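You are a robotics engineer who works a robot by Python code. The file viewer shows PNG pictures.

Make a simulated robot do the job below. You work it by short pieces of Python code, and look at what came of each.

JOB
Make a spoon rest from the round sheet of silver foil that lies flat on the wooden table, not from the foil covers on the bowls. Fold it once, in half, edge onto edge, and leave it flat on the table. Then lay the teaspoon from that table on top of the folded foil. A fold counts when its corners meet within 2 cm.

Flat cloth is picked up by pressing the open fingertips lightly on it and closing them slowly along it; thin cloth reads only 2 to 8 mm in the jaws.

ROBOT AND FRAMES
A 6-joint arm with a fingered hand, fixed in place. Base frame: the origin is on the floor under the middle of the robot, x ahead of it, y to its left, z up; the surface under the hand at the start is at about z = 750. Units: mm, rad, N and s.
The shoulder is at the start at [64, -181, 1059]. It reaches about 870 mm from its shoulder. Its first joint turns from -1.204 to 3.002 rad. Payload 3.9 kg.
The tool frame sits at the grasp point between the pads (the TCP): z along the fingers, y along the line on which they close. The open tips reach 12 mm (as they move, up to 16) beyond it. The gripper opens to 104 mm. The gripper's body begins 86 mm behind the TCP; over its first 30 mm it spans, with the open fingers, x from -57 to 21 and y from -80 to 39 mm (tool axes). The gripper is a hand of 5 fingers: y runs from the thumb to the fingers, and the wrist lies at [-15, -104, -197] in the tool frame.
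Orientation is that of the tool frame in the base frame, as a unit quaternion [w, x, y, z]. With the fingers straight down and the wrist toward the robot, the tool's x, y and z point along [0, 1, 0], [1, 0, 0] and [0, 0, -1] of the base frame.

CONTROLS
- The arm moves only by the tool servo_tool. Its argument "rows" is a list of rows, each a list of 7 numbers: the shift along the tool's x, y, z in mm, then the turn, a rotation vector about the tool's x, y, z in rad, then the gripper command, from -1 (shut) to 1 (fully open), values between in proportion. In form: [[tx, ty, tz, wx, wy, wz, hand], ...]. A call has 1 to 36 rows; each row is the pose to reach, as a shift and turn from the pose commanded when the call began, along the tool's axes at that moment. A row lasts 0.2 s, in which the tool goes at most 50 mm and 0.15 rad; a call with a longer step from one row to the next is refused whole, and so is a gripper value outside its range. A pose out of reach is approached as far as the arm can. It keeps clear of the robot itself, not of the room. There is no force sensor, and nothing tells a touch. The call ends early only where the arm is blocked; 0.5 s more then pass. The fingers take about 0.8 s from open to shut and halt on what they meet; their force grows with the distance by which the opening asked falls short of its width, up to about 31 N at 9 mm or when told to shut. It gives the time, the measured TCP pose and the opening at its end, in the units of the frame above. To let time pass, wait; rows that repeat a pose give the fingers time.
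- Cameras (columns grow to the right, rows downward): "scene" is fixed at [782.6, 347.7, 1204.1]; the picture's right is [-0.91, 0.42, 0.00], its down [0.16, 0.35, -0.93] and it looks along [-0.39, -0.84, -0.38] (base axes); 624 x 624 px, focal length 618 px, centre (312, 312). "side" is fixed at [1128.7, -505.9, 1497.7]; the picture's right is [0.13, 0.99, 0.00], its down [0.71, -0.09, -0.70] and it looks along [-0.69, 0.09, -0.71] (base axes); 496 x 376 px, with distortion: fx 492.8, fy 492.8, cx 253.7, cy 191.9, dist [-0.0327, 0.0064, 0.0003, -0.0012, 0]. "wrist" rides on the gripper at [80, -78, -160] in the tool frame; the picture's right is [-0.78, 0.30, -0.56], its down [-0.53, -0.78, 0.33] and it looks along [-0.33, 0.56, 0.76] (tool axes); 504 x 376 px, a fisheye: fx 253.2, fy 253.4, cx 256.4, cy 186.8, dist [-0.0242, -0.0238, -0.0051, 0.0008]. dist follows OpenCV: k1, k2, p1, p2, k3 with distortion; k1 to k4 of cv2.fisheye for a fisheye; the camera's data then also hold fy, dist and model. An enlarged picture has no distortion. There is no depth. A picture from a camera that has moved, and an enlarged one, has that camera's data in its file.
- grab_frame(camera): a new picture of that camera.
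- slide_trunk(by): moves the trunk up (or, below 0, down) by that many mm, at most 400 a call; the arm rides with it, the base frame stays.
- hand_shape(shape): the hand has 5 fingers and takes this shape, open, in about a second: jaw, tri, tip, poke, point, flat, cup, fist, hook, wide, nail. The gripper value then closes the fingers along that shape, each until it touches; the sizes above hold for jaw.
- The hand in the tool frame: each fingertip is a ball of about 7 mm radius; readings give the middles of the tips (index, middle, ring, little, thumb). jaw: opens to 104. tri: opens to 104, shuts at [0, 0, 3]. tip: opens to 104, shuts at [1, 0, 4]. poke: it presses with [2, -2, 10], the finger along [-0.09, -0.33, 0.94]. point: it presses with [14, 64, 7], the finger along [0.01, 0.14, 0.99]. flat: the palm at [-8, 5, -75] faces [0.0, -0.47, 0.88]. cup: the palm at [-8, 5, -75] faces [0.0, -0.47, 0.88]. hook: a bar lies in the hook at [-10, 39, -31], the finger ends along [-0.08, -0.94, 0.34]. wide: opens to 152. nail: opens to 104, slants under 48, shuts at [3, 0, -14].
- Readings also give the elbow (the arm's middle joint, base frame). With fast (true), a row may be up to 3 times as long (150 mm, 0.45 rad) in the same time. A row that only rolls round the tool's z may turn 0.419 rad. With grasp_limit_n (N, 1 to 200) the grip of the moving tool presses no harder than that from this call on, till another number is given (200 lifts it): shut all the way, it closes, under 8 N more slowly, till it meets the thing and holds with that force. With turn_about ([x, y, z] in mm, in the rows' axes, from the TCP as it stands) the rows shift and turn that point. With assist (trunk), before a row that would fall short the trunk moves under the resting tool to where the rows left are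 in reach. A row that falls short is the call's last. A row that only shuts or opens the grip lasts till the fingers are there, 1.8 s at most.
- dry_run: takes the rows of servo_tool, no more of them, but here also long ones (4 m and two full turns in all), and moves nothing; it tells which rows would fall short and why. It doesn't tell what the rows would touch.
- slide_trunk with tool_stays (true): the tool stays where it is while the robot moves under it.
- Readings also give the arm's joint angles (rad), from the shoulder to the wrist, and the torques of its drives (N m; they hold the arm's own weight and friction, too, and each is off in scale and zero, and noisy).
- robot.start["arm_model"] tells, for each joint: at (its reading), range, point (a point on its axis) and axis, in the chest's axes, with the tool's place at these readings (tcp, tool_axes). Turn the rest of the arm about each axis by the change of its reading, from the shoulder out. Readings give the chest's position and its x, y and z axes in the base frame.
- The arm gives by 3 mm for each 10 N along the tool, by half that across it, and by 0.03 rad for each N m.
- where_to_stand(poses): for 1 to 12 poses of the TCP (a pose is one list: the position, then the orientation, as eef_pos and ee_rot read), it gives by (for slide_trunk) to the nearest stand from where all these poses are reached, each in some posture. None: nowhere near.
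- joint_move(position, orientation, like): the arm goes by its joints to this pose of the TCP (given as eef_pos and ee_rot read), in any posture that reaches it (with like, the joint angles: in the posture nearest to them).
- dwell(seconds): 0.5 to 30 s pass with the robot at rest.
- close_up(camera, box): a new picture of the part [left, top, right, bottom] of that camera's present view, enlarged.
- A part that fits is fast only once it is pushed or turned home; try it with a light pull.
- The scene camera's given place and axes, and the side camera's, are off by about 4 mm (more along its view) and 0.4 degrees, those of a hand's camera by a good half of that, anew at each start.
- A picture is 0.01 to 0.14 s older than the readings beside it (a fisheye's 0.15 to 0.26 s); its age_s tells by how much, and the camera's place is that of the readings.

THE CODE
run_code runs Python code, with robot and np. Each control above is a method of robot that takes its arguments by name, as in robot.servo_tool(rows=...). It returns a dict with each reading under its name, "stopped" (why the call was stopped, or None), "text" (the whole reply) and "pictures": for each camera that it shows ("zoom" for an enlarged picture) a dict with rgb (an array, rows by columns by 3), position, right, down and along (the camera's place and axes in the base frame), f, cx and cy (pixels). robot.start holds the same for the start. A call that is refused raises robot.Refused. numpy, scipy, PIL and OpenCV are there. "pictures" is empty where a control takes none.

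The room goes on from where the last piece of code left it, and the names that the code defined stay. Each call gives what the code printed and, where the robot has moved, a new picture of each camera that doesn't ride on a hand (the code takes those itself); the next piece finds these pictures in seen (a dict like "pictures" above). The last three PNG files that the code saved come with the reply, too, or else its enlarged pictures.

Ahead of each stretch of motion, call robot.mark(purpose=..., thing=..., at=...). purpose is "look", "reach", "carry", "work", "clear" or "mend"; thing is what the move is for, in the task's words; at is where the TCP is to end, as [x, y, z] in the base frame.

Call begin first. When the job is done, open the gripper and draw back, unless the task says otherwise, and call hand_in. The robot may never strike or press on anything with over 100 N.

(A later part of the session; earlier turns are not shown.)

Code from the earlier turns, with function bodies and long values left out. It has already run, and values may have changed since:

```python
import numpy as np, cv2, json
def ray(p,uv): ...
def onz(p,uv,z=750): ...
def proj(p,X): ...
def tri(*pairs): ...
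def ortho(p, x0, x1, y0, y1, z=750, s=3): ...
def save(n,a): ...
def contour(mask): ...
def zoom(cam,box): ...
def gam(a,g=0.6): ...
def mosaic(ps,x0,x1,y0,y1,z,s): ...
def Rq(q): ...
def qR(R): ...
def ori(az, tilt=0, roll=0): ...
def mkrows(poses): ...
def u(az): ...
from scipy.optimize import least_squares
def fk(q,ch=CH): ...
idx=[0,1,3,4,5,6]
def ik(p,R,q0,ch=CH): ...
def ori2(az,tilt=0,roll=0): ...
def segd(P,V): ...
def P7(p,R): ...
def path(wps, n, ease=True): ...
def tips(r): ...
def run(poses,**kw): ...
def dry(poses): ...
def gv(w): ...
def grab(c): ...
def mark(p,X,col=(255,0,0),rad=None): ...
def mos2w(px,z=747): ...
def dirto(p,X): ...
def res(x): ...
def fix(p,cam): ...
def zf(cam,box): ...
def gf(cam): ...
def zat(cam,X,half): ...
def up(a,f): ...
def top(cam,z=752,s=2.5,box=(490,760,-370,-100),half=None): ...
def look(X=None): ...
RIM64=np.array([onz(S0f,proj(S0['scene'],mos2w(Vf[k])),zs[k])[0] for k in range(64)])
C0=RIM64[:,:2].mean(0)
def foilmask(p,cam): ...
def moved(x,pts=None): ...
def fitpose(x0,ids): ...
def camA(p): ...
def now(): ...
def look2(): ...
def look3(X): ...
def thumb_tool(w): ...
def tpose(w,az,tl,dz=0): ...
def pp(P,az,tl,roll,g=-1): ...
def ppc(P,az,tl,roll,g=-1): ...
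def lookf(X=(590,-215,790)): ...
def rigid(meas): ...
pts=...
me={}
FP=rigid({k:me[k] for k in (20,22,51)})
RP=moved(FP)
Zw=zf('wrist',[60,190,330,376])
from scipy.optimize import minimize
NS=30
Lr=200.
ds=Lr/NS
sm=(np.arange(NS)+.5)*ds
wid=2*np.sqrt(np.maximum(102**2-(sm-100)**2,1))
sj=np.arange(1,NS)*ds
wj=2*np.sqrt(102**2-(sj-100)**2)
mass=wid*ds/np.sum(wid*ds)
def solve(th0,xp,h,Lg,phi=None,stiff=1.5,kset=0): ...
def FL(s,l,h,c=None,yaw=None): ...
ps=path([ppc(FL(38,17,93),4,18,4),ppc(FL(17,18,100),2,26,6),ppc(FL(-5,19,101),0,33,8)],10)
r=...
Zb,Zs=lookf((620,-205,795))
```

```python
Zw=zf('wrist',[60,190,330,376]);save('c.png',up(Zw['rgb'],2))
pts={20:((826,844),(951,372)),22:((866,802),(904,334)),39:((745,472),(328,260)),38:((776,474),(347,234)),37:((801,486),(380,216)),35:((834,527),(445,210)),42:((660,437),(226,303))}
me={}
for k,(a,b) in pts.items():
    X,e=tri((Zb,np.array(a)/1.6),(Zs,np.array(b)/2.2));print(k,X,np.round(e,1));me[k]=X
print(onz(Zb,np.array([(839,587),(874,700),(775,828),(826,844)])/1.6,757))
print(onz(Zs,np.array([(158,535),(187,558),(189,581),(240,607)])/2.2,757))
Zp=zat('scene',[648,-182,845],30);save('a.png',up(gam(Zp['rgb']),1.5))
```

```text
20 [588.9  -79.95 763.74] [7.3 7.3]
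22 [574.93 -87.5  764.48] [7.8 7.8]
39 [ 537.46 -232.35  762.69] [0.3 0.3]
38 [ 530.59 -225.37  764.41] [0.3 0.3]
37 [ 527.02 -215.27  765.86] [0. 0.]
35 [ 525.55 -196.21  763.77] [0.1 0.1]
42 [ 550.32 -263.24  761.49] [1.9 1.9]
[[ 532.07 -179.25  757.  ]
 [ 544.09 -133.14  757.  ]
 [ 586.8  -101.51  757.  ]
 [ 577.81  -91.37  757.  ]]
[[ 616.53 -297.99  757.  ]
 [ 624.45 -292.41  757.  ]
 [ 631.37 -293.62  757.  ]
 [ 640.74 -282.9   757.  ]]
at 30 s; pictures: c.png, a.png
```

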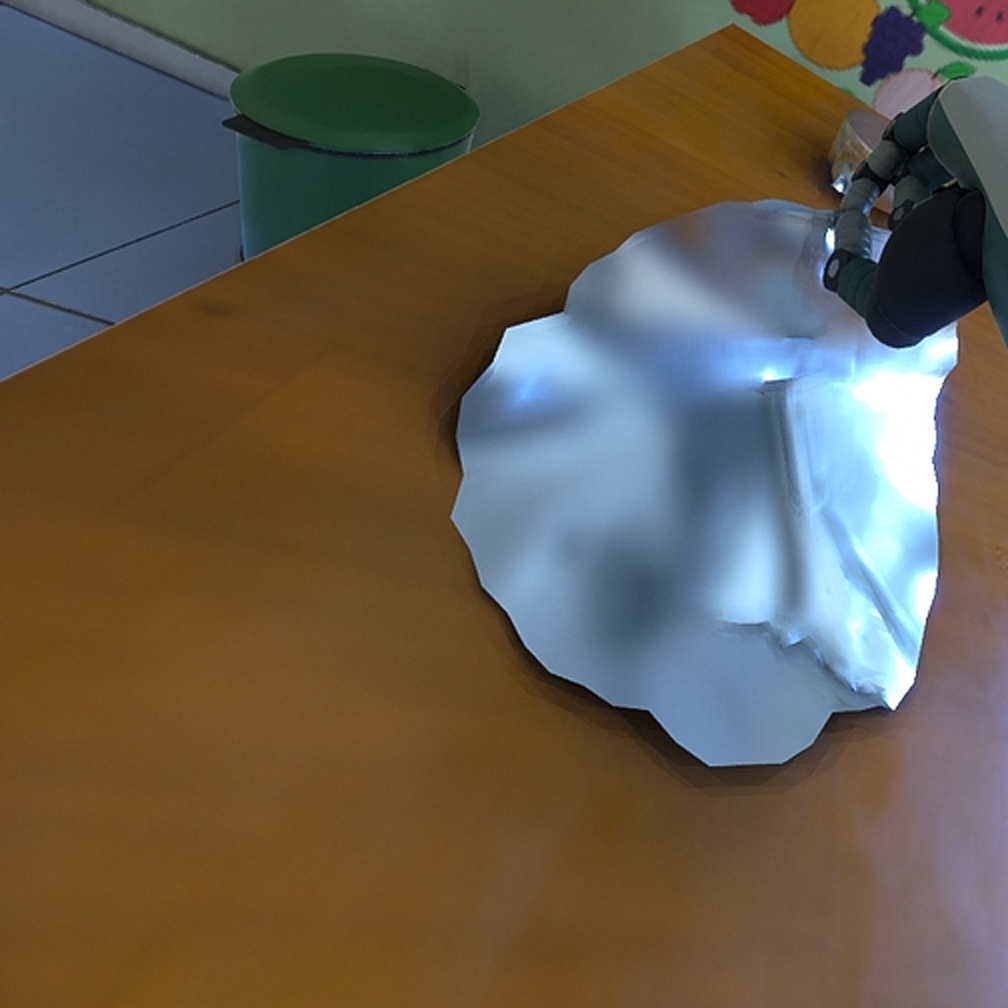

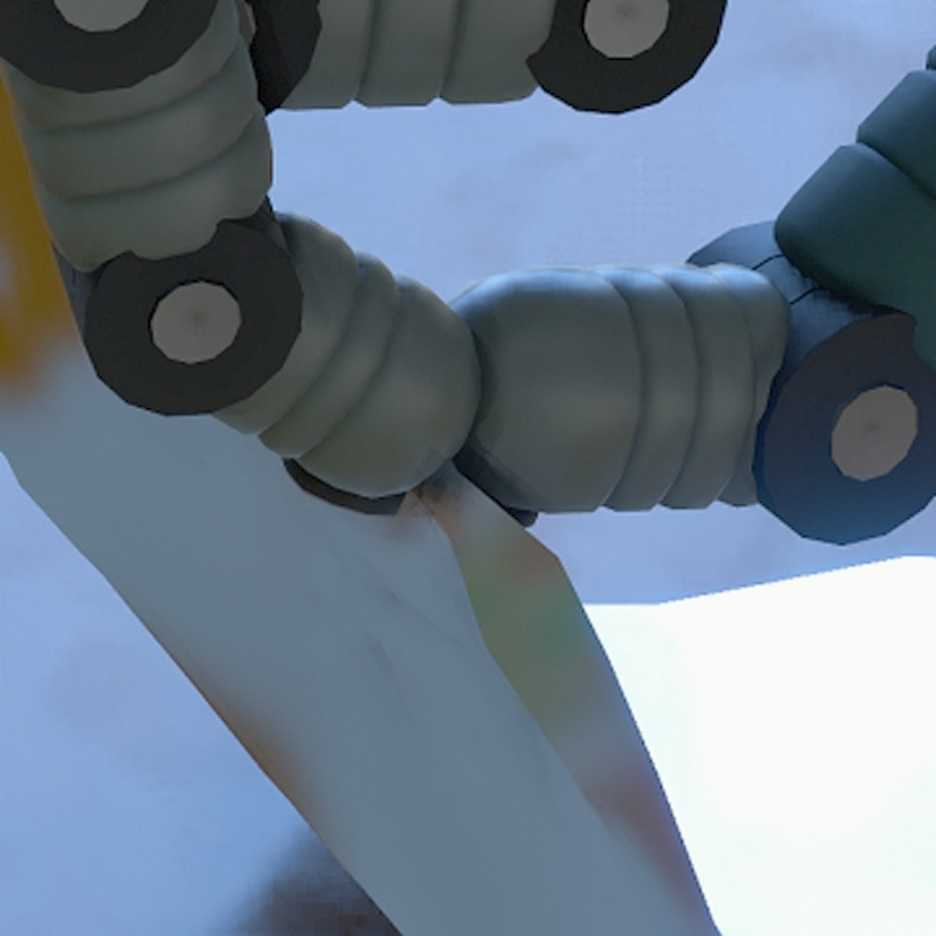

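```python
Zb2=zat('scene',[590,-150,775],60);save('a.png',up(gam(Zb2['rgb'],0.8),1.6))
Zs2=zat('side',[590,-110,770],35);save('b.png',up(gam(Zs2['rgb']),2))
W={19:(565,312),20:(505,327),21:(492,365),22:(463,397),23:(456,440),24:(463,477),25:(451,518),33:(648,710),35:(709,765),37:(783,763),39:(832,712),'c':(770,380)}
im=up(Zb2['rgb'],1.6).copy()
for k,px in W.items():
    a=proj(Zb2,onz(Zw,np.array(px)/2,750))[0]*1.6;b=proj(Zb2,onz(Zw,np.array(px)/2,785))[0]*1.6
    cv2.line(im,tuple(a.astype(int).tolist()),tuple(b.astype(int).tolist()),(255,0,0),1);cv2.putText(im,str(k),tuple(a.astype(int).tolist()),0,0.5,(255,120,0),1)
save('a.png',im)
```

```text
at 30 s; pictures: b.png, a.png
```

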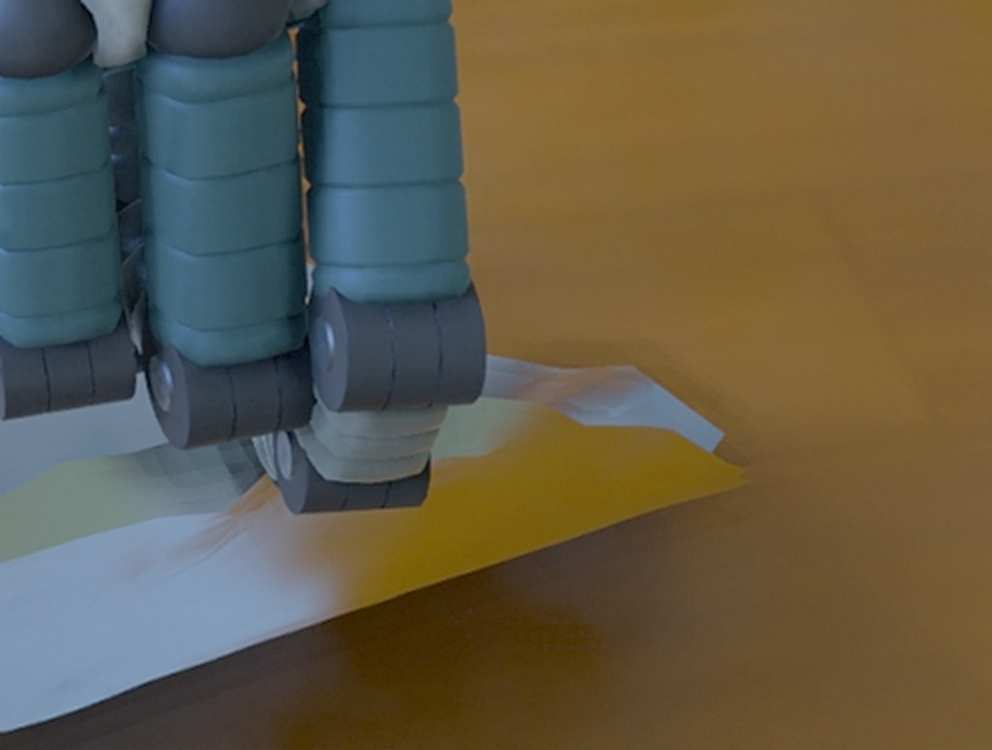

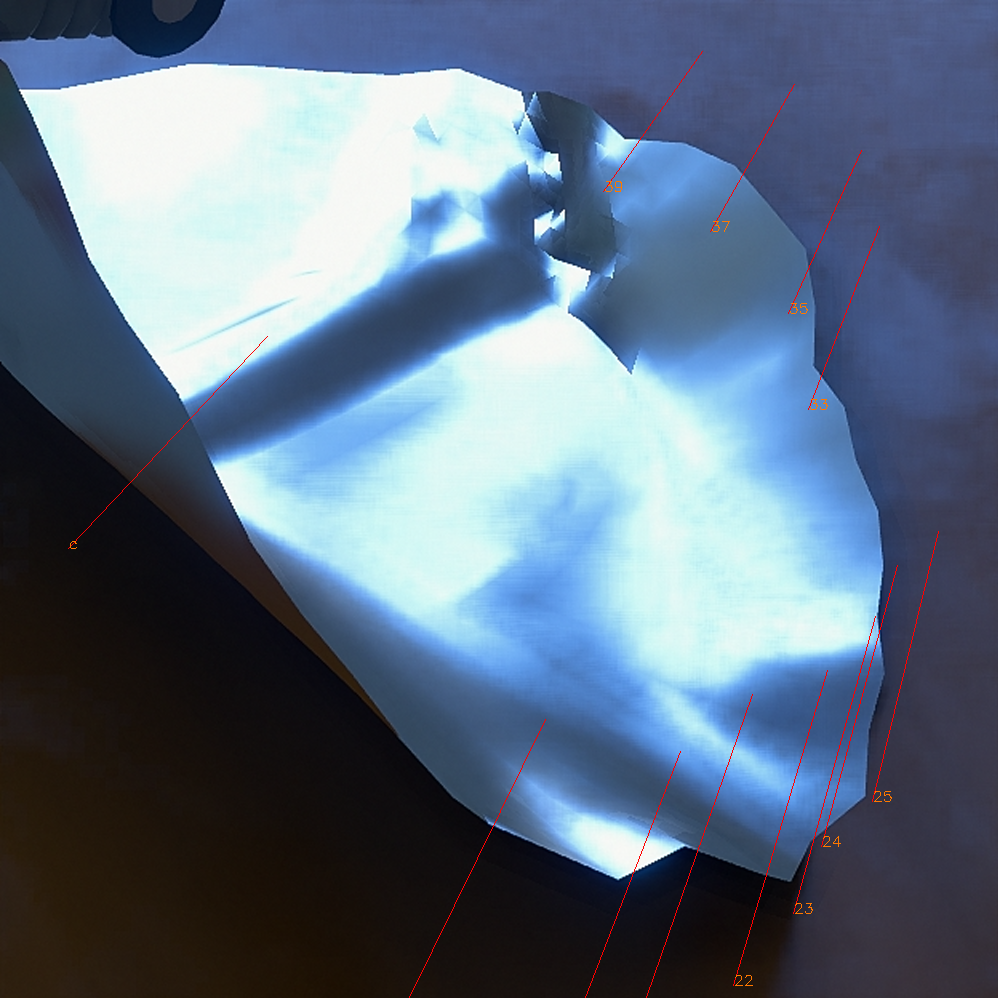

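```python
for Lg in (45,55,65,80):
  for stiff in (1.0,3.0):
    for kset in (0,0.4):
        out=[]
        for s_,h in ((50,84),(56,81),(27,99)):
            v,(fh,N,x,z)=solve(np.r_[np.where(sm>100,0.9,0),0],100+s_,h,Lg,None,stiff,kset);out.append('r%5.2f N%4.2f zc%4.0f'%(fh/max(N,1e-3),N,z[15]))
        print(Lg,stiff,kset,' | '.join(out))
```

```text
45 1.0 0 r 0.10 N0.64 zc   4 | r 0.03 N0.61 zc   4 | r 0.19 N0.63 zc   8
45 1.0 0.4 r-0.00 N0.60 zc   2 | r-0.09 N0.57 zc   2 | r 0.11 N0.56 zc   7
45 3.0 0 r 0.07 N0.57 zc   3 | r-0.02 N0.55 zc   3 | r 0.21 N0.54 zc   8
45 3.0 0.4 r-0.03 N0.55 zc   2 | r-0.14 N0.52 zc   2 | r 0.12 N0.48 zc   7
55 1.0 0 r 0.28 N0.75 zc   4 | r 0.23 N0.71 zc   4 | r 0.32 N0.75 zc   9
55 1.0 0.4 r 0.15 N0.68 zc   3 | r 0.07 N0.64 zc   2 | r 0.23 N0.64 zc   7
55 3.0 0 r 0.27 N0.65 zc   4 | r 0.20 N0.62 zc   4 | r 0.39 N0.62 zc   9
55 3.0 0.4 r 0.12 N0.61 zc   2 | r 0.03 N0.57 zc   2 | r 0.27 N0.54 zc   7
65 1.0 0 r 0.45 N0.90 zc   5 | r 0.43 N0.85 zc   5 | r 0.44 N0.92 zc  10
65 1.0 0.4 r 0.30 N0.79 zc   3 | r 0.24 N0.73 zc   3 | r 0.35 N0.75 zc   8
65 3.0 0 r 0.48 N0.75 zc   5 | r 0.44 N0.71 zc   5 | r 0.56 N0.75 zc  10
65 3.0 0.4 r 0.30 N0.68 zc   3 | r 0.22 N0.64 zc   3 | r 0.44 N0.62 zc   8
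80 1.0 0 r 0.68 N1.19 zc   6 | r 0.69 N1.10 zc   6 | r 0.60 N1.26 zc  11
80 1.0 0.4 r 0.52 N0.99 zc   4 | r 0.48 N0.90 zc   4 | r 0.51 N0.98 zc   9
80 3.0 0 r 0.79 N0.97 zc   6 | r 0.78 N0.90 zc   6 | r 0.77 N1.02 zc  12
80 3.0 0.4 r 0.57 N0.83 zc   4 | r 0.51 N0.76 zc   3 | r 0.66 N0.81 zc   9
at 30 s; pictures: none, as the robot has not moved
```

```python
def table(Lg,stiff,kset,phi=None,hs=(25,40,55,70,85,100,120,140,160,175,185,193),ss=list(range(60,-141,-12))):
    print('Lg',Lg,stiff,kset,phi);print('     '+' '.join('%5d'%s for s in ss))
    for h in hs:
        v=np.r_[np.where(sm>100,0.9,0.1),0];row=[]
        for s_ in ss:
            if np.hypot(100+s_,h)>198: row.append('   . ');continue
            v,(fh,N,x,z)=solve(v,100+s_,h,Lg,phi,stiff,kset);row.append('%5.2f'%np.clip(fh/max(N,1e-3),-9,9))
        print('%4d'%h,' '.join(row))
table(55,3,0);table(65,3,0.4)
```

```text
Lg 55 3 0 None
        60    48    36    24    12     0   -12   -24   -36   -48   -60   -72   -84   -96  -108  -120  -132
  25  0.46  0.29  0.19  0.11  0.06  0.03  0.02  0.01  0.03  0.09  0.18  0.28  0.38  0.44  0.42  0.34  0.10
  40  0.51  0.39  0.30  0.22  0.17  0.14  0.11  0.10  0.12  0.18  0.26  0.35  0.43  0.46  0.45  0.38  0.21
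  55  0.48  0.43  0.36  0.31  0.26  0.22  0.20  0.19  0.22  0.28  0.35  0.42  0.48  0.49  0.47  0.39  0.24
  70  0.34  0.41  0.39  0.35  0.32  0.30  0.29  0.30  0.34  0.39  0.45  0.50  0.52  0.52  0.48  0.39  0.25
  85 -0.07  0.29  0.38  0.40  0.39  0.39  0.40  0.43  0.46  0.50  0.53  0.55  0.55  0.52  0.46  0.36  0.25
 100 -0.86 -0.02  0.29  0.40  0.46  0.48  0.50  0.53  0.55  0.57  0.58  0.58  0.55  0.50  0.42  0.33  0.23
 120    .  -0.82 -0.01  0.28  0.42  0.50  0.55  0.58  0.59  0.59  0.57  0.54  0.49  0.43  0.36  0.28  0.20
 140    .     .  -1.63 -0.05  0.25  0.38  0.45  0.49  0.50  0.50  0.48  0.44  0.40  0.35  0.29  0.22  0.16
 160    .     .     .     .  -0.56  0.13  0.29  0.35  0.38  0.38  0.37  0.34  0.31  0.26  0.22  0.16  0.11
 175    .     .     .     .     .     .  -0.10  0.19  0.26  0.29  0.28  0.27  0.24  0.20  0.16  0.11  0.06
 185    .     .     .     .     .     .     .     .   0.11  0.20  0.22  0.21  0.18  0.15  0.11  0.06  0.01
 193    .     .     .     .     .     .     .     .     .     .   0.12  0.14  0.13  0.10  0.06  0.01 -0.14
Lg 65 3 0.4 None
        60    48    36    24    12     0   -12   -24   -36   -48   -60   -72   -84   -96  -108  -120  -132
  25  0.59  0.38  0.21  0.08 -0.02 -0.10 -0.15 -0.16 -0.12 -0.03  0.12  0.29  0.44  0.51  0.46  0.16 -0.41
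  40  0.59  0.43  0.30  0.18  0.08  0.01 -0.03 -0.04 -0.01  0.08  0.22  0.36  0.48  0.53  0.46  0.24 -0.02
  55  0.55  0.44  0.34  0.25  0.17  0.11  0.08  0.08  0.13  0.22  0.35  0.46  0.54  0.55  0.45  0.27  0.08
  70  0.42  0.43  0.37  0.31  0.25  0.22  0.21  0.23  0.30  0.39  0.48  0.55  0.58  0.54  0.42  0.27  0.13
  85 -0.19  0.32  0.40  0.39  0.37  0.37  0.39  0.43  0.48  0.54  0.59  0.61  0.58  0.49  0.38  0.27  0.14
 100 -1.16 -0.06  0.32  0.46  0.51  0.54  0.56  0.59  0.62  0.64  0.63  0.60  0.53  0.44  0.35  0.25  0.15
 120    .  -1.25 -0.02  0.31  0.47  0.55  0.60  0.62  0.61  0.59  0.55  0.50  0.44  0.37  0.30  0.22  0.14
 140    .     .  -4.58 -0.15  0.25  0.40  0.47  0.50  0.50  0.48  0.45  0.41  0.36  0.31  0.24  0.18  0.11
 160    .     .     .     .  -1.67  0.06  0.28  0.35  0.38  0.37  0.36  0.33  0.29  0.24  0.19  0.14  0.08
 175    .     .     .     .     .     .  -0.54  0.14  0.26  0.28  0.28  0.26  0.23  0.19  0.15  0.10  0.05
 185    .     .     .     .     .     .     .     .  -0.01  0.18  0.21  0.21  0.19  0.16  0.12  0.07  0.02
 193    .     .     .     .     .     .     .     .     .     .   0.09  0.15  0.15  0.12  0.09  0.04 -0.00
at 30 s; pictures: none, as the robot has not moved
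```

```python
import time,itertools
class Sim:
    def __init__(S,par):
        par=np.array(par,float);S.par=par;P=len(par);S.n=n=20;S.ds=ds=10.
        s=np.arange(n+1)*ds;w=2*np.sqrt(np.maximum(103**2-(s-100)**2,1));S.m=w*ds;S.m[[0,-1]]*=0.7
        Lg,ry,mu,st=par.T[:4]
        S.kb=9810*Lg[:,None]**3*w[1:-1]/ds*np.where(s[1:-1]<95,st[:,None],1)
        S.ay=(ds/ry)[:,None];S.mu=mu[:,None]
        S.a0=np.zeros((P,n-1));S.a0[:,1]=0.55;S.a0[:,-1]=1.0
        th=np.zeros(n);th[:2]=-0.55;th[-1]=1.55
        S.z=np.tile(498+10.5j+np.r_[0,np.cumsum(np.exp(1j*th))*ds],(P,1));S.v=np.zeros_like(S.z)
        S.ks=(S.m[1:]+S.m[:-1])/2*1300**2;S.dt=2.5e-4;S.pa=S.z[0,-1];S.ta=1.55
    def copy(S,ids):
        import copy;T=copy.copy(S)
        for k in('par','kb','ay','mu','a0','z','v'): setattr(T,k,getattr(S,k)[ids].copy())
        return T
    def run(S,ts,xs,hs,tls,T,tau=0.07):
        n=int(T/S.dt);t=np.arange(n)*S.dt;dt=S.dt
        aim=np.interp(t,np.r_[0,ts],np.r_[S.pa.real,xs])+1j*np.interp(t,np.r_[0,ts],np.r_[S.pa.imag,hs]);ang=np.interp(t,np.r_[0,ts],np.r_[S.ta,np.radians(90+np.array(tls))])
        from scipy.signal import lfilter
        a=dt/tau
        for _ in range(3): aim=S.pa+lfilter([a],[1,a-1],aim-S.pa);ang=S.ta+lfilter([a],[1,a-1],ang-S.ta)
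        z,v=S.z,S.v
        for i in range(n):
            e=z[:,1:]-z[:,:-1];l=np.abs(e);d=e/l;dv=(v[:,1:]-v[:,:-1])*d.conj()
            an=np.angle(d[:,1:]*d[:,:-1].conj());el=np.clip(an-S.a0,-S.ay,S.ay);S.a0=an-el
            om=dv.imag/l;M=S.kb*(el+1e-4*(om[:,1:]-om[:,:-1]))
            q=np.zeros(e.shape);q[:,:-1]+=M;q[:,1:]-=M
            fe=d*(-S.ks*(l-S.ds+1e-4*dv.real)+1j*q/l)
            f=np.zeros_like(z);f[:,1:]+=fe;f[:,:-1]-=fe
            v=v*(1-3*dt)+dt*(f/S.m-9810j)
            jn=np.maximum(-z.imag/dt-v.imag,0);jn=np.minimum(jn,np.maximum(-v.imag,0)+20)
            v=v+1j*jn-np.clip(v.real,-S.mu*jn,S.mu*jn)
            v[:,-1]=(aim[i]-z[:,-1])/dt;v[:,-2]=(aim[i]-S.ds*np.exp(1j*ang[i])-z[:,-2])/dt
            z=z+dt*v
        S.z,S.v,S.pa,S.ta=z,v,aim[-1],ang[-1]
par=list(itertools.product((40,50,60,72,90),(8,16,28,50,90),(0.15,0.25,0.35,0.5),(1,2.5)))
par=[p for p in par if p[0]**3*p[3]<1.0e6]
S=Sim(par);t0=time.time();OB=[]
S.run([0.5],[682],[35],[2],0.8);OB.append(S.z.copy())
S.run([0.5,0.9,1.3],[660,630,604.5],[60,79,84],[5,8,10],1.8);OB.append(S.z.copy());print(time.time()-t0)
S.run([1.2],[706],[81],[10],1.8);OB.append(S.z.copy())
S.run([0.45,0.85,1.3],[690,669,648],[93,100,100],[18,26,33],1.9);OB.append(S.z.copy());print(time.time()-t0)
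F=np.stack([OB[0][:,0].real,OB[1][:,0].real,OB[2][:,0].real,OB[3][:,0].real,OB[1][:,10].imag,OB[2][:,10].imag,OB[3][:,10].imag],1)
obsv=np.array([503,459,554.5,527,5,9,18]);err=np.sqrt((((F-obsv)*[0.3,1,1,1,1,1,1])**2).mean(1));o=np.argsort(np.nan_to_num(err,nan=99))
for i in o[:25]: print(par[i],F[i].round(0),err[i].round(1))
```

```text
8.672988414764404
19.528504610061646
(40, 8, 0.15, 2.5) [501. 458. 552. 523.   4.   5.  11.] 3.4
(40, 16, 0.15, 2.5) [501. 458. 552. 523.   4.   5.  11.] 3.4
(40, 16, 0.15, 1) [500. 457. 552. 524.   4.   5.  11.] 3.5
(40, 8, 0.15, 1) [500. 457. 552. 524.   4.   5.  11.] 3.5
(40, 28, 0.15, 2.5) [500. 457. 552. 522.   4.   6.  12.] 3.7
(40, 28, 0.25, 2.5) [500. 461. 551. 528.   3.   6.  10.] 3.7
(40, 8, 0.25, 2.5) [500. 461. 551. 529.   3.   6.  10.] 3.8
(40, 16, 0.25, 2.5) [500. 461. 551. 529.   3.   6.  10.] 3.8
(40, 50, 0.15, 1) [499. 460. 554. 529.   3.   5.   9.] 3.9
(40, 28, 0.15, 1) [500. 456. 551. 522.   5.   6.  11.] 3.9
(40, 28, 0.25, 1) [500. 459. 550. 529.   3.   6.   9.] 4.0
(50, 50, 0.35, 2.5) [499. 456. 548. 524.   6.   9.  11.] 4.1
(40, 8, 0.25, 1) [500. 460. 551. 530.   3.   6.   9.] 4.1
(40, 16, 0.25, 1) [500. 460. 551. 530.   3.   6.   9.] 4.1
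(50, 50, 0.35, 1) [499. 455. 547. 524.   6.   9.  11.] 4.2
(50, 90, 0.15, 1) [499. 460. 555. 532.   4.   5.   9.] 4.3
(50, 16, 0.5, 2.5) [500. 458. 546. 527.   5.  11.  11.] 4.4
(50, 8, 0.5, 2.5) [500. 458. 546. 527.   5.  11.  11.] 4.4
(50, 8, 0.35, 1) [500. 454. 547. 522.   6.  10.  12.] 4.7
(50, 16, 0.35, 1) [500. 454. 547. 522.   6.  10.  12.] 4.7
(60, 90, 0.35, 2.5) [498. 458. 551. 532.   4.   6.   8.] 4.7
(50, 8, 0.35, 2.5) [500. 454. 547. 519.   6.  10.  13.] 4.9
(50, 16, 0.35, 2.5) [500. 454. 547. 519.   6.  10.  13.] 4.9
(50, 16, 0.25, 1) [500. 452. 547. 519.   7.   9.  13.] 5.3
(50, 8, 0.25, 1) [500. 452. 547. 519.   7.   9.  13.] 5.3
at 30 s; pictures: none, as the robot has not moved
```

```python
ids=o[:40];B=S.copy(ids);x0=B.z[:,0].real.copy()
cands={'slow arc':([0.4,0.8,1.2,1.6,2.0],[621,590,560,535,527],[98,90,70,40,20],[33,33,30,25,20],2.8),
 'slow low':([0.5,1.0,1.5,2.0],[630,600,565,527],[75,50,35,22],[33,30,25,20],2.8),
 'fast 2':([0.2,0.4],[581,530],[78,28],[30,24],1.3),
 'fast 1':([0.2],[530],[30],[26],1.2),
 'fast 1b':([0.2,0.4],[545,520],[55,25],[28,22],1.3),
 'fast low':([0.2,0.4],[595,525],[50,25],[30,22],1.3),
 'fast 3':([0.2,0.4,0.6],[600,558,527],[88,62,25],[33,30,22],1.5)}
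RES={}
for k,(ts,xs,hs,tl,T) in cands.items():
    A=B.copy(np.arange(len(ids)));A.run(ts,xs,hs,tl,T);RES[k]=A
    print(k,'gap',(A.z[:,-1].real-A.z[:,0].real).round(0).astype(int).tolist());print('   loop',A.z.imag.max(1).round(0).astype(int).tolist())
print([tuple(p) for p in B.par.tolist()])
```

```text
slow arc gap [181, 181, 181, 181, 181, 181, 181, 181, 181, 182, 181, 181, 181, 181, 181, 181, 181, 181, 181, 181, 39, 181, 181, 181, 181, 183, 181, 181, 182, 182, 181, 181, 181, 181, 181, 181, 180, 182, 181, 181]
   loop [20, 20, 20, 20, 20, 20, 20, 20, 20, 20, 20, 20, 20, 20, 20, 20, 20, 20, 20, 20, 25, 20, 20, 20, 20, 20, 20, 20, 20, 20, 20, 20, 20, 20, 20, 20, 20, 20, 20, 20]
slow low gap [181, 181, 181, 181, 181, 180, 180, 180, 179, 181, 181, 180, 180, 180, 181, 179, 180, 180, 180, 180, 55, 180, 180, 181, 181, 182, 47, 35, 181, 181, 181, 180, 180, 181, 181, 181, 179, 181, 181, 178]
   loop [22, 22, 22, 22, 22, 22, 22, 22, 22, 22, 22, 22, 22, 22, 22, 22, 22, 22, 22, 22, 22, 22, 22, 22, 22, 22, 25, 27, 22, 22, 22, 22, 22, 22, 22, 22, 22, 22, 22, 22]
fast 2 gap [178, 178, 177, 178, 177, 48, 68, 70, 29, 124, 44, 21, 36, 37, 29, 34, 17, 17, 177, 177, 20, 177, 177, 178, 178, 27, 5, 20, 70, 58, 39, 178, 178, 177, 178, 178, 24, 178, 178, 31]
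   loop [28, 28, 28, 28, 28, 28, 28, 28, 28, 28, 28, 28, 28, 28, 28, 28, 28, 29, 28, 28, 28, 28, 28, 28, 28, 34, 32, 28, 28, 28, 28, 28, 28, 28, 28, 28, 28, 28, 28, 28]
fast 1 gap [176, 98, 94, 175, 66, 44, 25, 32, 33, 66, 44, 29, 16, 17, 33, 36, 11, 10, 44, 45, 27, 67, 67, 176, 176, 40, -1, 16, 52, 54, 38, 176, 176, 64, 177, 177, 28, 84, 81, 32]
   loop [30, 30, 30, 30, 30, 30, 30, 30, 30, 30, 30, 30, 30, 32, 30, 30, 30, 32, 30, 32, 30, 30, 30, 30, 30, 35, 35, 30, 30, 31, 30, 30, 30, 30, 30, 30, 30, 30, 30, 30]
fast 1b gap [179, 179, 179, 179, 68, 44, 26, 33, 28, 67, 44, 20, 10, 11, 28, 28, 8, 1, 49, 49, 19, 179, 177, 179, 179, 23, -10, 9, 46, 44, 33, 179, 179, 64, 179, 179, 22, 180, 88, 26]
   loop [25, 25, 25, 25, 25, 25, 25, 25, 25, 25, 25, 25, 28, 30, 25, 25, 25, 36, 27, 30, 25, 25, 25, 25, 25, 31, 38, 25, 25, 25, 25, 25, 25, 25, 25, 25, 25, 25, 25, 25]
fast low gap [179, 179, 179, 179, 114, 64, 50, 48, 38, 123, 64, 41, 35, 34, 40, 50, 13, 8, 179, 179, 37, 179, 179, 179, 179, 58, -5, 17, 88, 81, 45, 179, 179, 179, 179, 179, 38, 180, 179, 46]
   loop [25, 25, 25, 25, 25, 25, 25, 31, 25, 25, 25, 28, 26, 33, 27, 25, 27, 33, 25, 25, 30, 25, 25, 25, 25, 34, 36, 25, 25, 25, 25, 25, 25, 25, 25, 25, 25, 25, 25, 25]
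fast 3 gap [179, 179, 179, 179, 179, 70, 179, 179, 28, 179, 46, 19, 82, 78, 28, 32, 24, 24, 179, 179, 16, 179, 179, 179, 179, 29, 10, 22, 180, 180, 48, 179, 179, 180, 179, 179, 25, 180, 180, 35]
   loop [25, 25, 25, 25, 25, 25, 25, 25, 25, 25, 25, 25, 25, 25, 25, 25, 25, 28, 25, 25, 25, 25, 25, 25, 25, 29, 29, 25, 25, 25, 25, 25, 25, 25, 25, 25, 25, 25, 25, 25]
[(40.0, 8.0, 0.15, 2.5), (40.0, 16.0, 0.15, 2.5), (40.0, 16.0, 0.15, 1.0), (40.0, 8.0, 0.15, 1.0), (40.0, 28.0, 0.15, 2.5), (40.0, 28.0, 0.25, 2.5), (40.0, 8.0, 0.25, 2.5), (40.0, 16.0, 0.25, 2.5), (40.0, 50.0, 0.15, 1.0), (40.0, 28.0, 0.15, 1.0), (40.0, 28.0, 0.25, 1.0), (50.0, 50.0, 0.35, 2.5), (40.0, 8.0, 0.25, 1.0), (40.0, 16.0, 0.25, 1.0), (50.0, 50.0, 0.35, 1.0), (50.0, 90.0, 0.15, 1.0), (50.0, 16.0, 0.5, 2.5), (50.0, 8.0, 0.5, 2.5), (50.0, 8.0, 0.35, 1.0), (50.0, 16.0, 0.35, 1.0), (60.0, 90.0, 0.35, 2.5), (50.0, 8.0, 0.35, 2.5), (50.0, 16.0, 0.35, 2.5), (50.0, 16.0, 0.25, 1.0), (50.0, 8.0, 0.25, 1.0), (60.0, 90.0, 0.25, 2.5), (40.0, 8.0, 0.35, 2.5), (40.0, 16.0, 0.35, 2.5), (50.0, 50.0, 0.25, 1.0), (50.0, 50.0, 0.25, 2.5), (50.0, 28.0, 0.5, 2.5), (50.0, 8.0, 0.25, 2.5), (50.0, 16.0, 0.25, 2.5), (50.0, 28.0, 0.35, 1.0), (50.0, 8.0, 0.15, 1.0), (50.0, 16.0, 0.15, 1.0), (40.0, 50.0, 0.15, 2.5), (50.0, 50.0, 0.15, 1.0), (50.0, 28.0, 0.35, 2.5), (50.0, 90.0, 0.15, 2.5)]
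at 30 s; pictures: none, as the robot has not moved
```

```python
from scipy.signal import lfilter
def batch(B,C,T=1.35,tau=0.06):
    # C: candidates x rows x 2 (x,h); returns end states, candidates x models
    nc,nr,_=C.shape;nm=len(B.par);A=B.copy(np.tile(np.arange(nm),nc));dt=A.dt;n=int(T/dt);t=np.arange(n)*dt;ts=np.arange(nr+1)*0.2
    aim=np.array([np.interp(t,ts,np.r_[B.pa.real,c[:,0]])+1j*np.interp(t,ts,np.r_[B.pa.imag,c[:,1]]) for c in C]);ang=np.interp(t,[0,ts[-2],ts[-1]],[B.ta,B.ta,np.radians(112)]);a=dt/tau
    for _ in range(3): aim=B.pa+lfilter([a],[1,a-1],aim-B.pa,axis=1);ang=B.ta+lfilter([a],[1,a-1],ang-B.ta)
    f4=np.float32;z=(A.z-600).T.astype(np.complex64).copy();v=np.zeros_like(z);a0=A.a0.T.astype(f4).copy();kb=A.kb.T.astype(f4).copy();ay=A.ay.T.astype(f4);mu=A.mu.T.astype(f4);ks=A.ks[:,None].astype(f4);im=(dt/A.m)[:,None].astype(f4);aim=(aim-600).astype(np.complex64)
    x=z.real.copy();y=z.imag.copy();vx=np.zeros_like(x);vy=np.zeros_like(x);q=np.zeros_like(x[1:])
    for i in range(n):
        ex=x[1:]-x[:-1];ey=y[1:]-y[:-1];l=np.sqrt(ex*ex+ey*ey);ex/=l;ey/=l;ux=vx[1:]-vx[:-1];uy=vy[1:]-vy[:-1]
        an=np.arctan2(ex[:-1]*ey[1:]-ey[:-1]*ex[1:],ex[:-1]*ex[1:]+ey[:-1]*ey[1:]);el=np.minimum(np.maximum(an-a0,-ay),ay);a0=an-el
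        om=(uy*ex-ux*ey)/l;M=kb*(el+1e-4*(om[1:]-om[:-1]));q[:-1]=M;q[-1]=0;q[1:]-=M;q/=l
        ft=-ks*(l-10+1e-4*(ux*ex+uy*ey));fx=ex*ft-ey*q;fy=ey*ft+ex*q
        vx*=1-3*dt;vy*=1-3*dt;vy-=9810*dt
        vx[1:]+=fx*im[1:];vx[:-1]-=fx*im[:-1];vy[1:]+=fy*im[1:];vy[:-1]-=fy*im[:-1]
        jn=np.minimum(np.maximum(-y/dt-vy,0),np.maximum(-vy,0)+20);vy+=jn;jn*=mu;vx-=np.minimum(np.maximum(vx,-jn),jn)
        p=np.repeat(aim[:,i],nm);vx[-1]=(p.real-x[-1])/dt;vy[-1]=(p.imag-y[-1])/dt;vx[-2]=(p.real-f4(10*np.cos(ang[i]))-x[-2])/dt;vy[-2]=(p.imag-f4(10*np.sin(ang[i]))-y[-2])/dt
        x+=dt*vx;y+=dt*vy
    return (x.T+600+1j*y.T).reshape(nc,nm,-1),a0.T.reshape(nc,nm,-1)
sel=[0,2,4,5,6,8,10,11,13,15,16,19,20,22,23,25,27,29,33,35]
B2=B.copy(np.array(sel));rng=np.random.default_rng(0)
def lim(C):
    C=C.copy();prev=np.tile([B2.pa.real,B2.pa.imag],(len(C),1))
    for j in range(C.shape[1]):
        C[:,j,0]=np.clip(C[:,j,0],500,735);C[:,j,1]=np.clip(C[:,j,1],22,190)
        d=C[:,j]-prev;L=np.linalg.norm(d,axis=1,keepdims=True);C[:,j]=prev+d*np.minimum(1,145/np.maximum(L,1e-6));prev=C[:,j]
    C[:,-1,1]=np.minimum(C[:,-1,1],np.maximum(25,C[:,-2,1]-140));return C
def score(Z):
    gap=Z[...,-1].real-Z[...,0].real;return np.minimum(np.where(gap>0,gap,-0.4*gap),110).mean(1),gap
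mean=np.array([[700,100],[670,110],[560,70],[515,25.]]);sd=np.array([[30,35],[40,35],[35,30],[12,0.]])
t0=time.time()
for it in range(4):
    C=lim(mean+sd*rng.standard_normal((48,4,2)));Z,_=batch(B2,C);sc,gap=score(Z);k=np.argsort(sc)[:8]
    mean=C[k].mean(0);sd=0.5*sd+0.6*C[k].std(0);print(round(time.time()-t0),sc[k].round(0),C[k[0]].round(0).tolist(),gap[k[0]].round(0).astype(int).tolist())
print(mean.round(0).tolist(),sd.round(0).tolist())
```

```text
5 [19. 19. 20. 21. 22. 23. 23. 24.] [[662.0, 153.0], [724.0, 137.0], [594.0, 73.0], [532.0, 25.0]] [66, -27, 7, 6, 17, -27, -14, 5, -71, -26, -43, -58, 6, 23, -19, 5, 6, 5, -42, 175]
10 [15. 19. 20. 20. 21. 21. 22. 22.] [[620.0, 74.0], [711.0, 164.0], [620.0, 64.0], [530.0, 25.0]] [27, -52, 7, 7, 21, -9, 5, 5, -51, -13, 6, -49, 9, 18, -27, 5, 9, 6, -31, 80]
16 [14. 15. 16. 16. 16. 18. 18. 18.] [[595.0, 98.0], [730.0, 122.0], [590.0, 84.0], [521.0, 25.0]] [49, -53, 6, 6, 18, -10, -4, 5, -45, -17, -26, -48, 6, 21, -37, 5, 6, 5, -32, 37]
21 [13. 13. 14. 15. 15. 16. 16. 17.] [[575.0, 128.0], [711.0, 134.0], [593.0, 50.0], [514.0, 25.0]] [26, -30, 23, 24, 27, 9, 28, 10, -26, 3, 10, -29, 6, 11, -27, 5, 12, 9, -10, 7]
[[615.0, 127.0], [715.0, 137.0], [598.0, 65.0], [513.0, 25.0]] [[29.0, 24.0], [22.0, 20.0], [16.0, 15.0], [14.0, 0.0]]
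at 30 s; pictures: none, as the robot has not moved
```

```python
def lim(C):
    C=C.copy();prev=np.tile([B2.pa.real,B2.pa.imag],(len(C),1));C[:,-1,1]=35
    for j in range(C.shape[1]):
        C[:,j,0]=np.clip(C[:,j,0],512,730);C[:,j,1]=np.clip(C[:,j,1],35,150)
        d=C[:,j]-prev;L=np.linalg.norm(d,axis=1,keepdims=True);C[:,j]=prev+d*np.minimum(1,145/np.maximum(L,1e-6));prev=C[:,j]
    return C
def score(Z):
    gap=Z[...,-1].real-Z[...,0].real;return np.minimum(np.where(gap>0,gap,-0.7*gap),120).mean(1),gap
mean=np.array([[710,120],[590,70],[520,35.]]);sd=np.array([[18,20],[20,20],[12,0.]])
for it in range(5):
    C=lim(mean+sd*rng.standard_normal((40,3,2)));Z,_=batch(B2,C,1.5,0.06);Zb_,_=batch(B2,C,1.5,0.04);sc,gap=score(Z);sc2,gap2=score(Zb_);sc=(sc+sc2)/2;k=np.argsort(sc)[:7]
    mean=C[k].mean(0);sd=0.4*sd+0.6*C[k].std(0);print(sc[k].round(0),C[k[0]].round(0).tolist());print('  ',gap[k[0]].round(0).astype(int).tolist());print('  ',gap2[k[0]].round(0).astype(int).tolist())
print(mean.round(0).tolist(),sd.round(0).tolist());print([tuple(p) for p in B2.par.tolist()])
```

```text
[19. 20. 23. 23. 23. 24. 24.] [[701.0, 150.0], [590.0, 57.0], [517.0, 35.0]]
   [29, -27, 16, 14, 26, 0, 4, 9, -49, -10, -31, -40, 9, 15, -11, 9, 9, 11, -16, 173]
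   [30, -58, 8, 8, 28, -5, 6, 7, -62, -19, -45, -59, 8, 16, -47, 7, 9, 7, -37, 3]
[18. 19. 19. 20. 20. 20. 20.] [[702.0, 150.0], [585.0, 64.0], [531.0, 35.0]]
   [66, -11, 10, 9, 23, -6, 7, 7, -36, -8, 5, -27, 8, 23, 5, 7, 8, 9, -17, 175]
   [48, -44, 8, 8, 21, -13, 1, 7, -50, -26, -30, -47, 8, 21, -36, 7, 10, 7, 1, 20]
[18. 18. 18. 19. 19. 19. 19.] [[716.0, 130.0], [590.0, 59.0], [528.0, 35.0]]
   [30, -18, 27, 23, 26, 8, 8, 11, -39, 8, 6, -31, 11, 17, 1, 9, 9, 12, -8, 175]
   [32, -51, 9, 12, 27, 4, 9, 7, -54, 0, -39, -49, 8, 14, -40, 7, 8, 8, -32, 9]
[17. 18. 18. 18. 18. 18. 18.] [[707.0, 140.0], [588.0, 58.0], [537.0, 35.0]]
   [44, -5, 23, 18, 26, 7, 21, 11, -29, 1, 5, -19, 10, 21, 12, 9, 10, 12, 6, 176]
   [34, -39, 9, 10, 23, 3, 9, 7, -42, -6, -23, -38, 8, 15, -28, 7, 10, 7, -11, 29]
[17. 17. 18. 18. 18. 18. 18.] [[707.0, 139.0], [587.0, 57.0], [539.0, 35.0]]
   [44, -1, 24, 20, 26, 7, 22, 11, -26, 3, 5, -16, 10, 20, 16, 9, 11, 12, 7, 176]
   [34, -36, 10, 11, 23, 4, 13, 7, -38, -4, 6, -35, 8, 16, -25, 7, 10, 7, 7, 32]
[[709.0, 142.0], [591.0, 60.0], [539.0, 35.0]] [[5.0, 5.0], [3.0, 3.0], [4.0, 0.0]]
[(40.0, 8.0, 0.15, 2.5), (40.0, 16.0, 0.15, 1.0), (40.0, 28.0, 0.15, 2.5), (40.0, 28.0, 0.25, 2.5), (40.0, 8.0, 0.25, 2.5), (40.0, 50.0, 0.15, 1.0), (40.0, 28.0, 0.25, 1.0), (50.0, 50.0, 0.35, 2.5), (40.0, 16.0, 0.25, 1.0), (50.0, 90.0, 0.15, 1.0), (50.0, 16.0, 0.5, 2.5), (50.0, 16.0, 0.35, 1.0), (60.0, 90.0, 0.35, 2.5), (50.0, 16.0, 0.35, 2.5), (50.0, 16.0, 0.25, 1.0), (60.0, 90.0, 0.25, 2.5), (40.0, 16.0, 0.35, 2.5), (50.0, 50.0, 0.25, 2.5), (50.0, 28.0, 0.35, 1.0), (50.0, 16.0, 0.15, 1.0)]
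at 30 s; pictures: none, as the robot has not moved
```

```python
ps=[ppc([707,-184,891],3,32,11),ppc([589,-183,810],4,29,15),ppc([535,-182,786],5,22,16)]
dry(ps+[ppc([490,-182,768],5,15,18)])
q=np.array(r['joint angles'])
for p,R,g in ps:
    qq,e=ik(p,R,q);print(qq[idx],'speed',((qq-q)/0.2)[idx],fk(qq)[2][3].round(0),fk(qq)[2][5].round(0));q=qq
    print('  low points',[(p+R.apply(v)).round(0).tolist() for v in ([0,-32,-12],[-58,-60,-100],[0,-80,-100],[80,-78,-160],[-45,35,-35])])
print(np.round(mkrows(ps),2))
```

```text
would fall short: row 2, 3, 4 (row 2: the arm would meet the robot's body; short by 19.0 mm and 0.017 rad; another posture of the arm reaches the last pose; with assist the robot looks for a place from which the rows are in reach)
[ 0.82  0.01  1.71  0.24 -1.13  0.  ] speed [ 1.14  0.41 -1.19  0.81 -0.06  0.01] [ 280. -186.  806.] [ 530. -246.  983.]
  low points [[684.0, -187.0, 869.0], [624.0, -264.0, 918.0], [598.0, -209.0, 917.0], [557.0, -144.0, 981.0], [736.0, -233.0, 917.0]]
[ 0.41  0.09  2.08  0.36 -1.13  0.05] speed [-2.06  0.39  1.87  0.62 -0.02  0.24] [ 160. -211.  742.] [ 421. -259.  907.]
  low points [[565.0, -187.0, 789.0], [512.0, -269.0, 837.0], [484.0, -215.0, 841.0], [443.0, -156.0, 910.0], [622.0, -232.0, 831.0]]
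[ 0.29  0.13  2.21  0.39 -1.25  0.11] speed [-0.6   0.21  0.65  0.17 -0.6   0.3 ] [ 122. -225.  735.] [ 383. -263.  903.]
  low points [[509.0, -186.0, 769.0], [464.0, -271.0, 822.0], [435.0, -217.0, 829.0], [402.0, -159.0, 904.0], [571.0, -231.0, 803.0]]
[[   0.55   71.15   -0.02    0.02    0.08   -0.04   -1.  ]
 [   2.19  -72.79    3.8     0.08    0.16   -0.04   -1.  ]
 [   4.75 -133.03   -5.5     0.2     0.18   -0.04   -1.  ]]
at 30 s; pictures: scene, side
```

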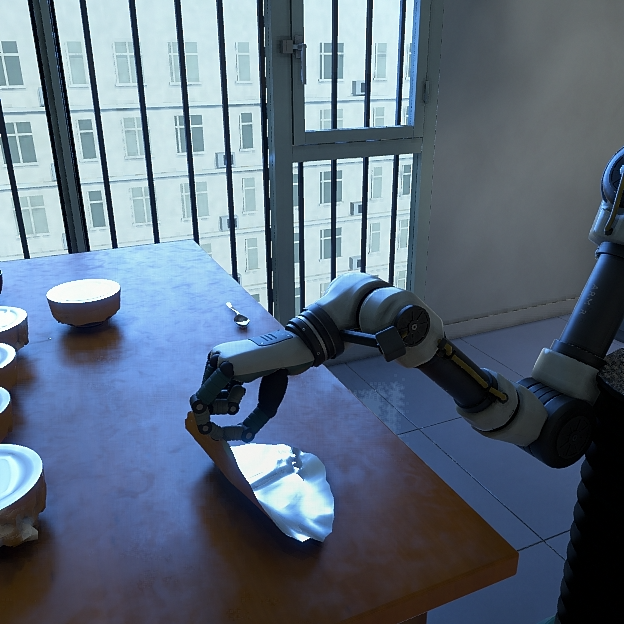

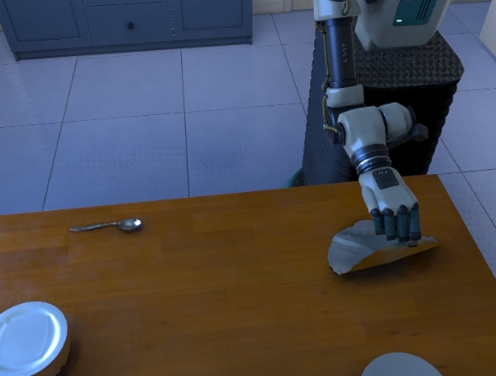

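```python
def swing(y,az,ro,t2=26,t3=20,x3=535):
    return [ppc([707,y-1,891],az*0.7,31,ro*0.75),ppc([589,y,810],az,t2,ro),ppc([x3,y,786],az,t3,ro)]
for y,az,ro in ((-182,5,20),(-182,8,18),(-182,10,20),(-182,5,25),(-170,10,20),(-170,5,25),(-195,5,16),(-195,8,18),(-182,12,15)):
    ps=swing(y,az,ro);print(y,az,ro,end=' ');dry(ps+[ppc([490,y,768],az,15,ro)])
    qq,e=ik(ps[1][0],ps[1][1],q);print('    elbow',fk(qq)[2][3].round(0))
```

```text
-182 5 20 every row is in reach
    elbow [ 167. -237.  748.]
-182 8 18 every row is in reach
    elbow [ 170. -241.  750.]
-182 10 20 every row is in reach
    elbow [ 170. -259.  754.]
-182 5 25 every row is in reach
    elbow [ 164. -259.  752.]
-170 10 20 every row is in reach
    elbow [ 173. -241.  751.]
-170 5 25 every row is in reach
    elbow [ 166. -242.  749.]
-195 5 16 every row is in reach
    elbow [ 167. -238.  748.]
-195 8 18 every row is in reach
    elbow [ 167. -261.  753.]
-182 12 15 every row is in reach
    elbow [ 174. -245.  752.]
at 30 s; pictures: scene, side
```

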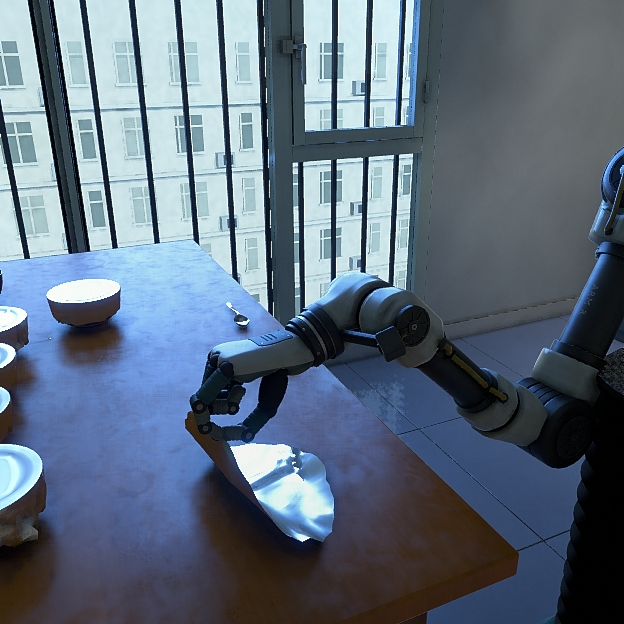

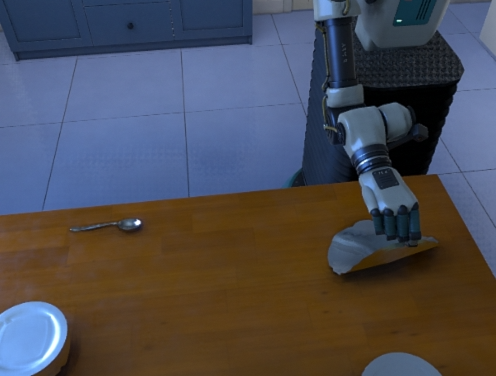

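```python
ps=swing(-188,11,15)
ps[0]=ppc([707,-186,891],7,31,11)
if dry(ps):
    robot.mark(purpose='work',thing='fold the round foil sheet in half',at=[540,-188,772])
    r=run(ps+[ps[-1]],fast=True)
Zb,Zs=lookf((585,-205,780))
```

```text
every row is in reach
stopped None t 31.1 pos [541.8, -181.2, 775.1] err [-0.04  4.64  5.24] roterr [-0.01  0.04  0.03] w 0.1
 tips [[3.5, 6.3, -12.6], [-9.9, -2.3, -58.0], [-25.2, -4.0, -65.8], [-37.1, -6.6, -69.5], [3.1, -5.1, -15.2]]
 tips base [[543.2, -180.8, 789.5], [526.4, -209.3, 824.5], [526.9, -226.3, 827.3], [532.1, -184.1, 787.9]]
 tq [7.11, 4.2, 0.66, 7.09, -0.41, 0.83, -0.13] chest [26.6, -2.0, 1065.7]
at 31 s; pictures: scene, side, a.png, b.png, c.png
```

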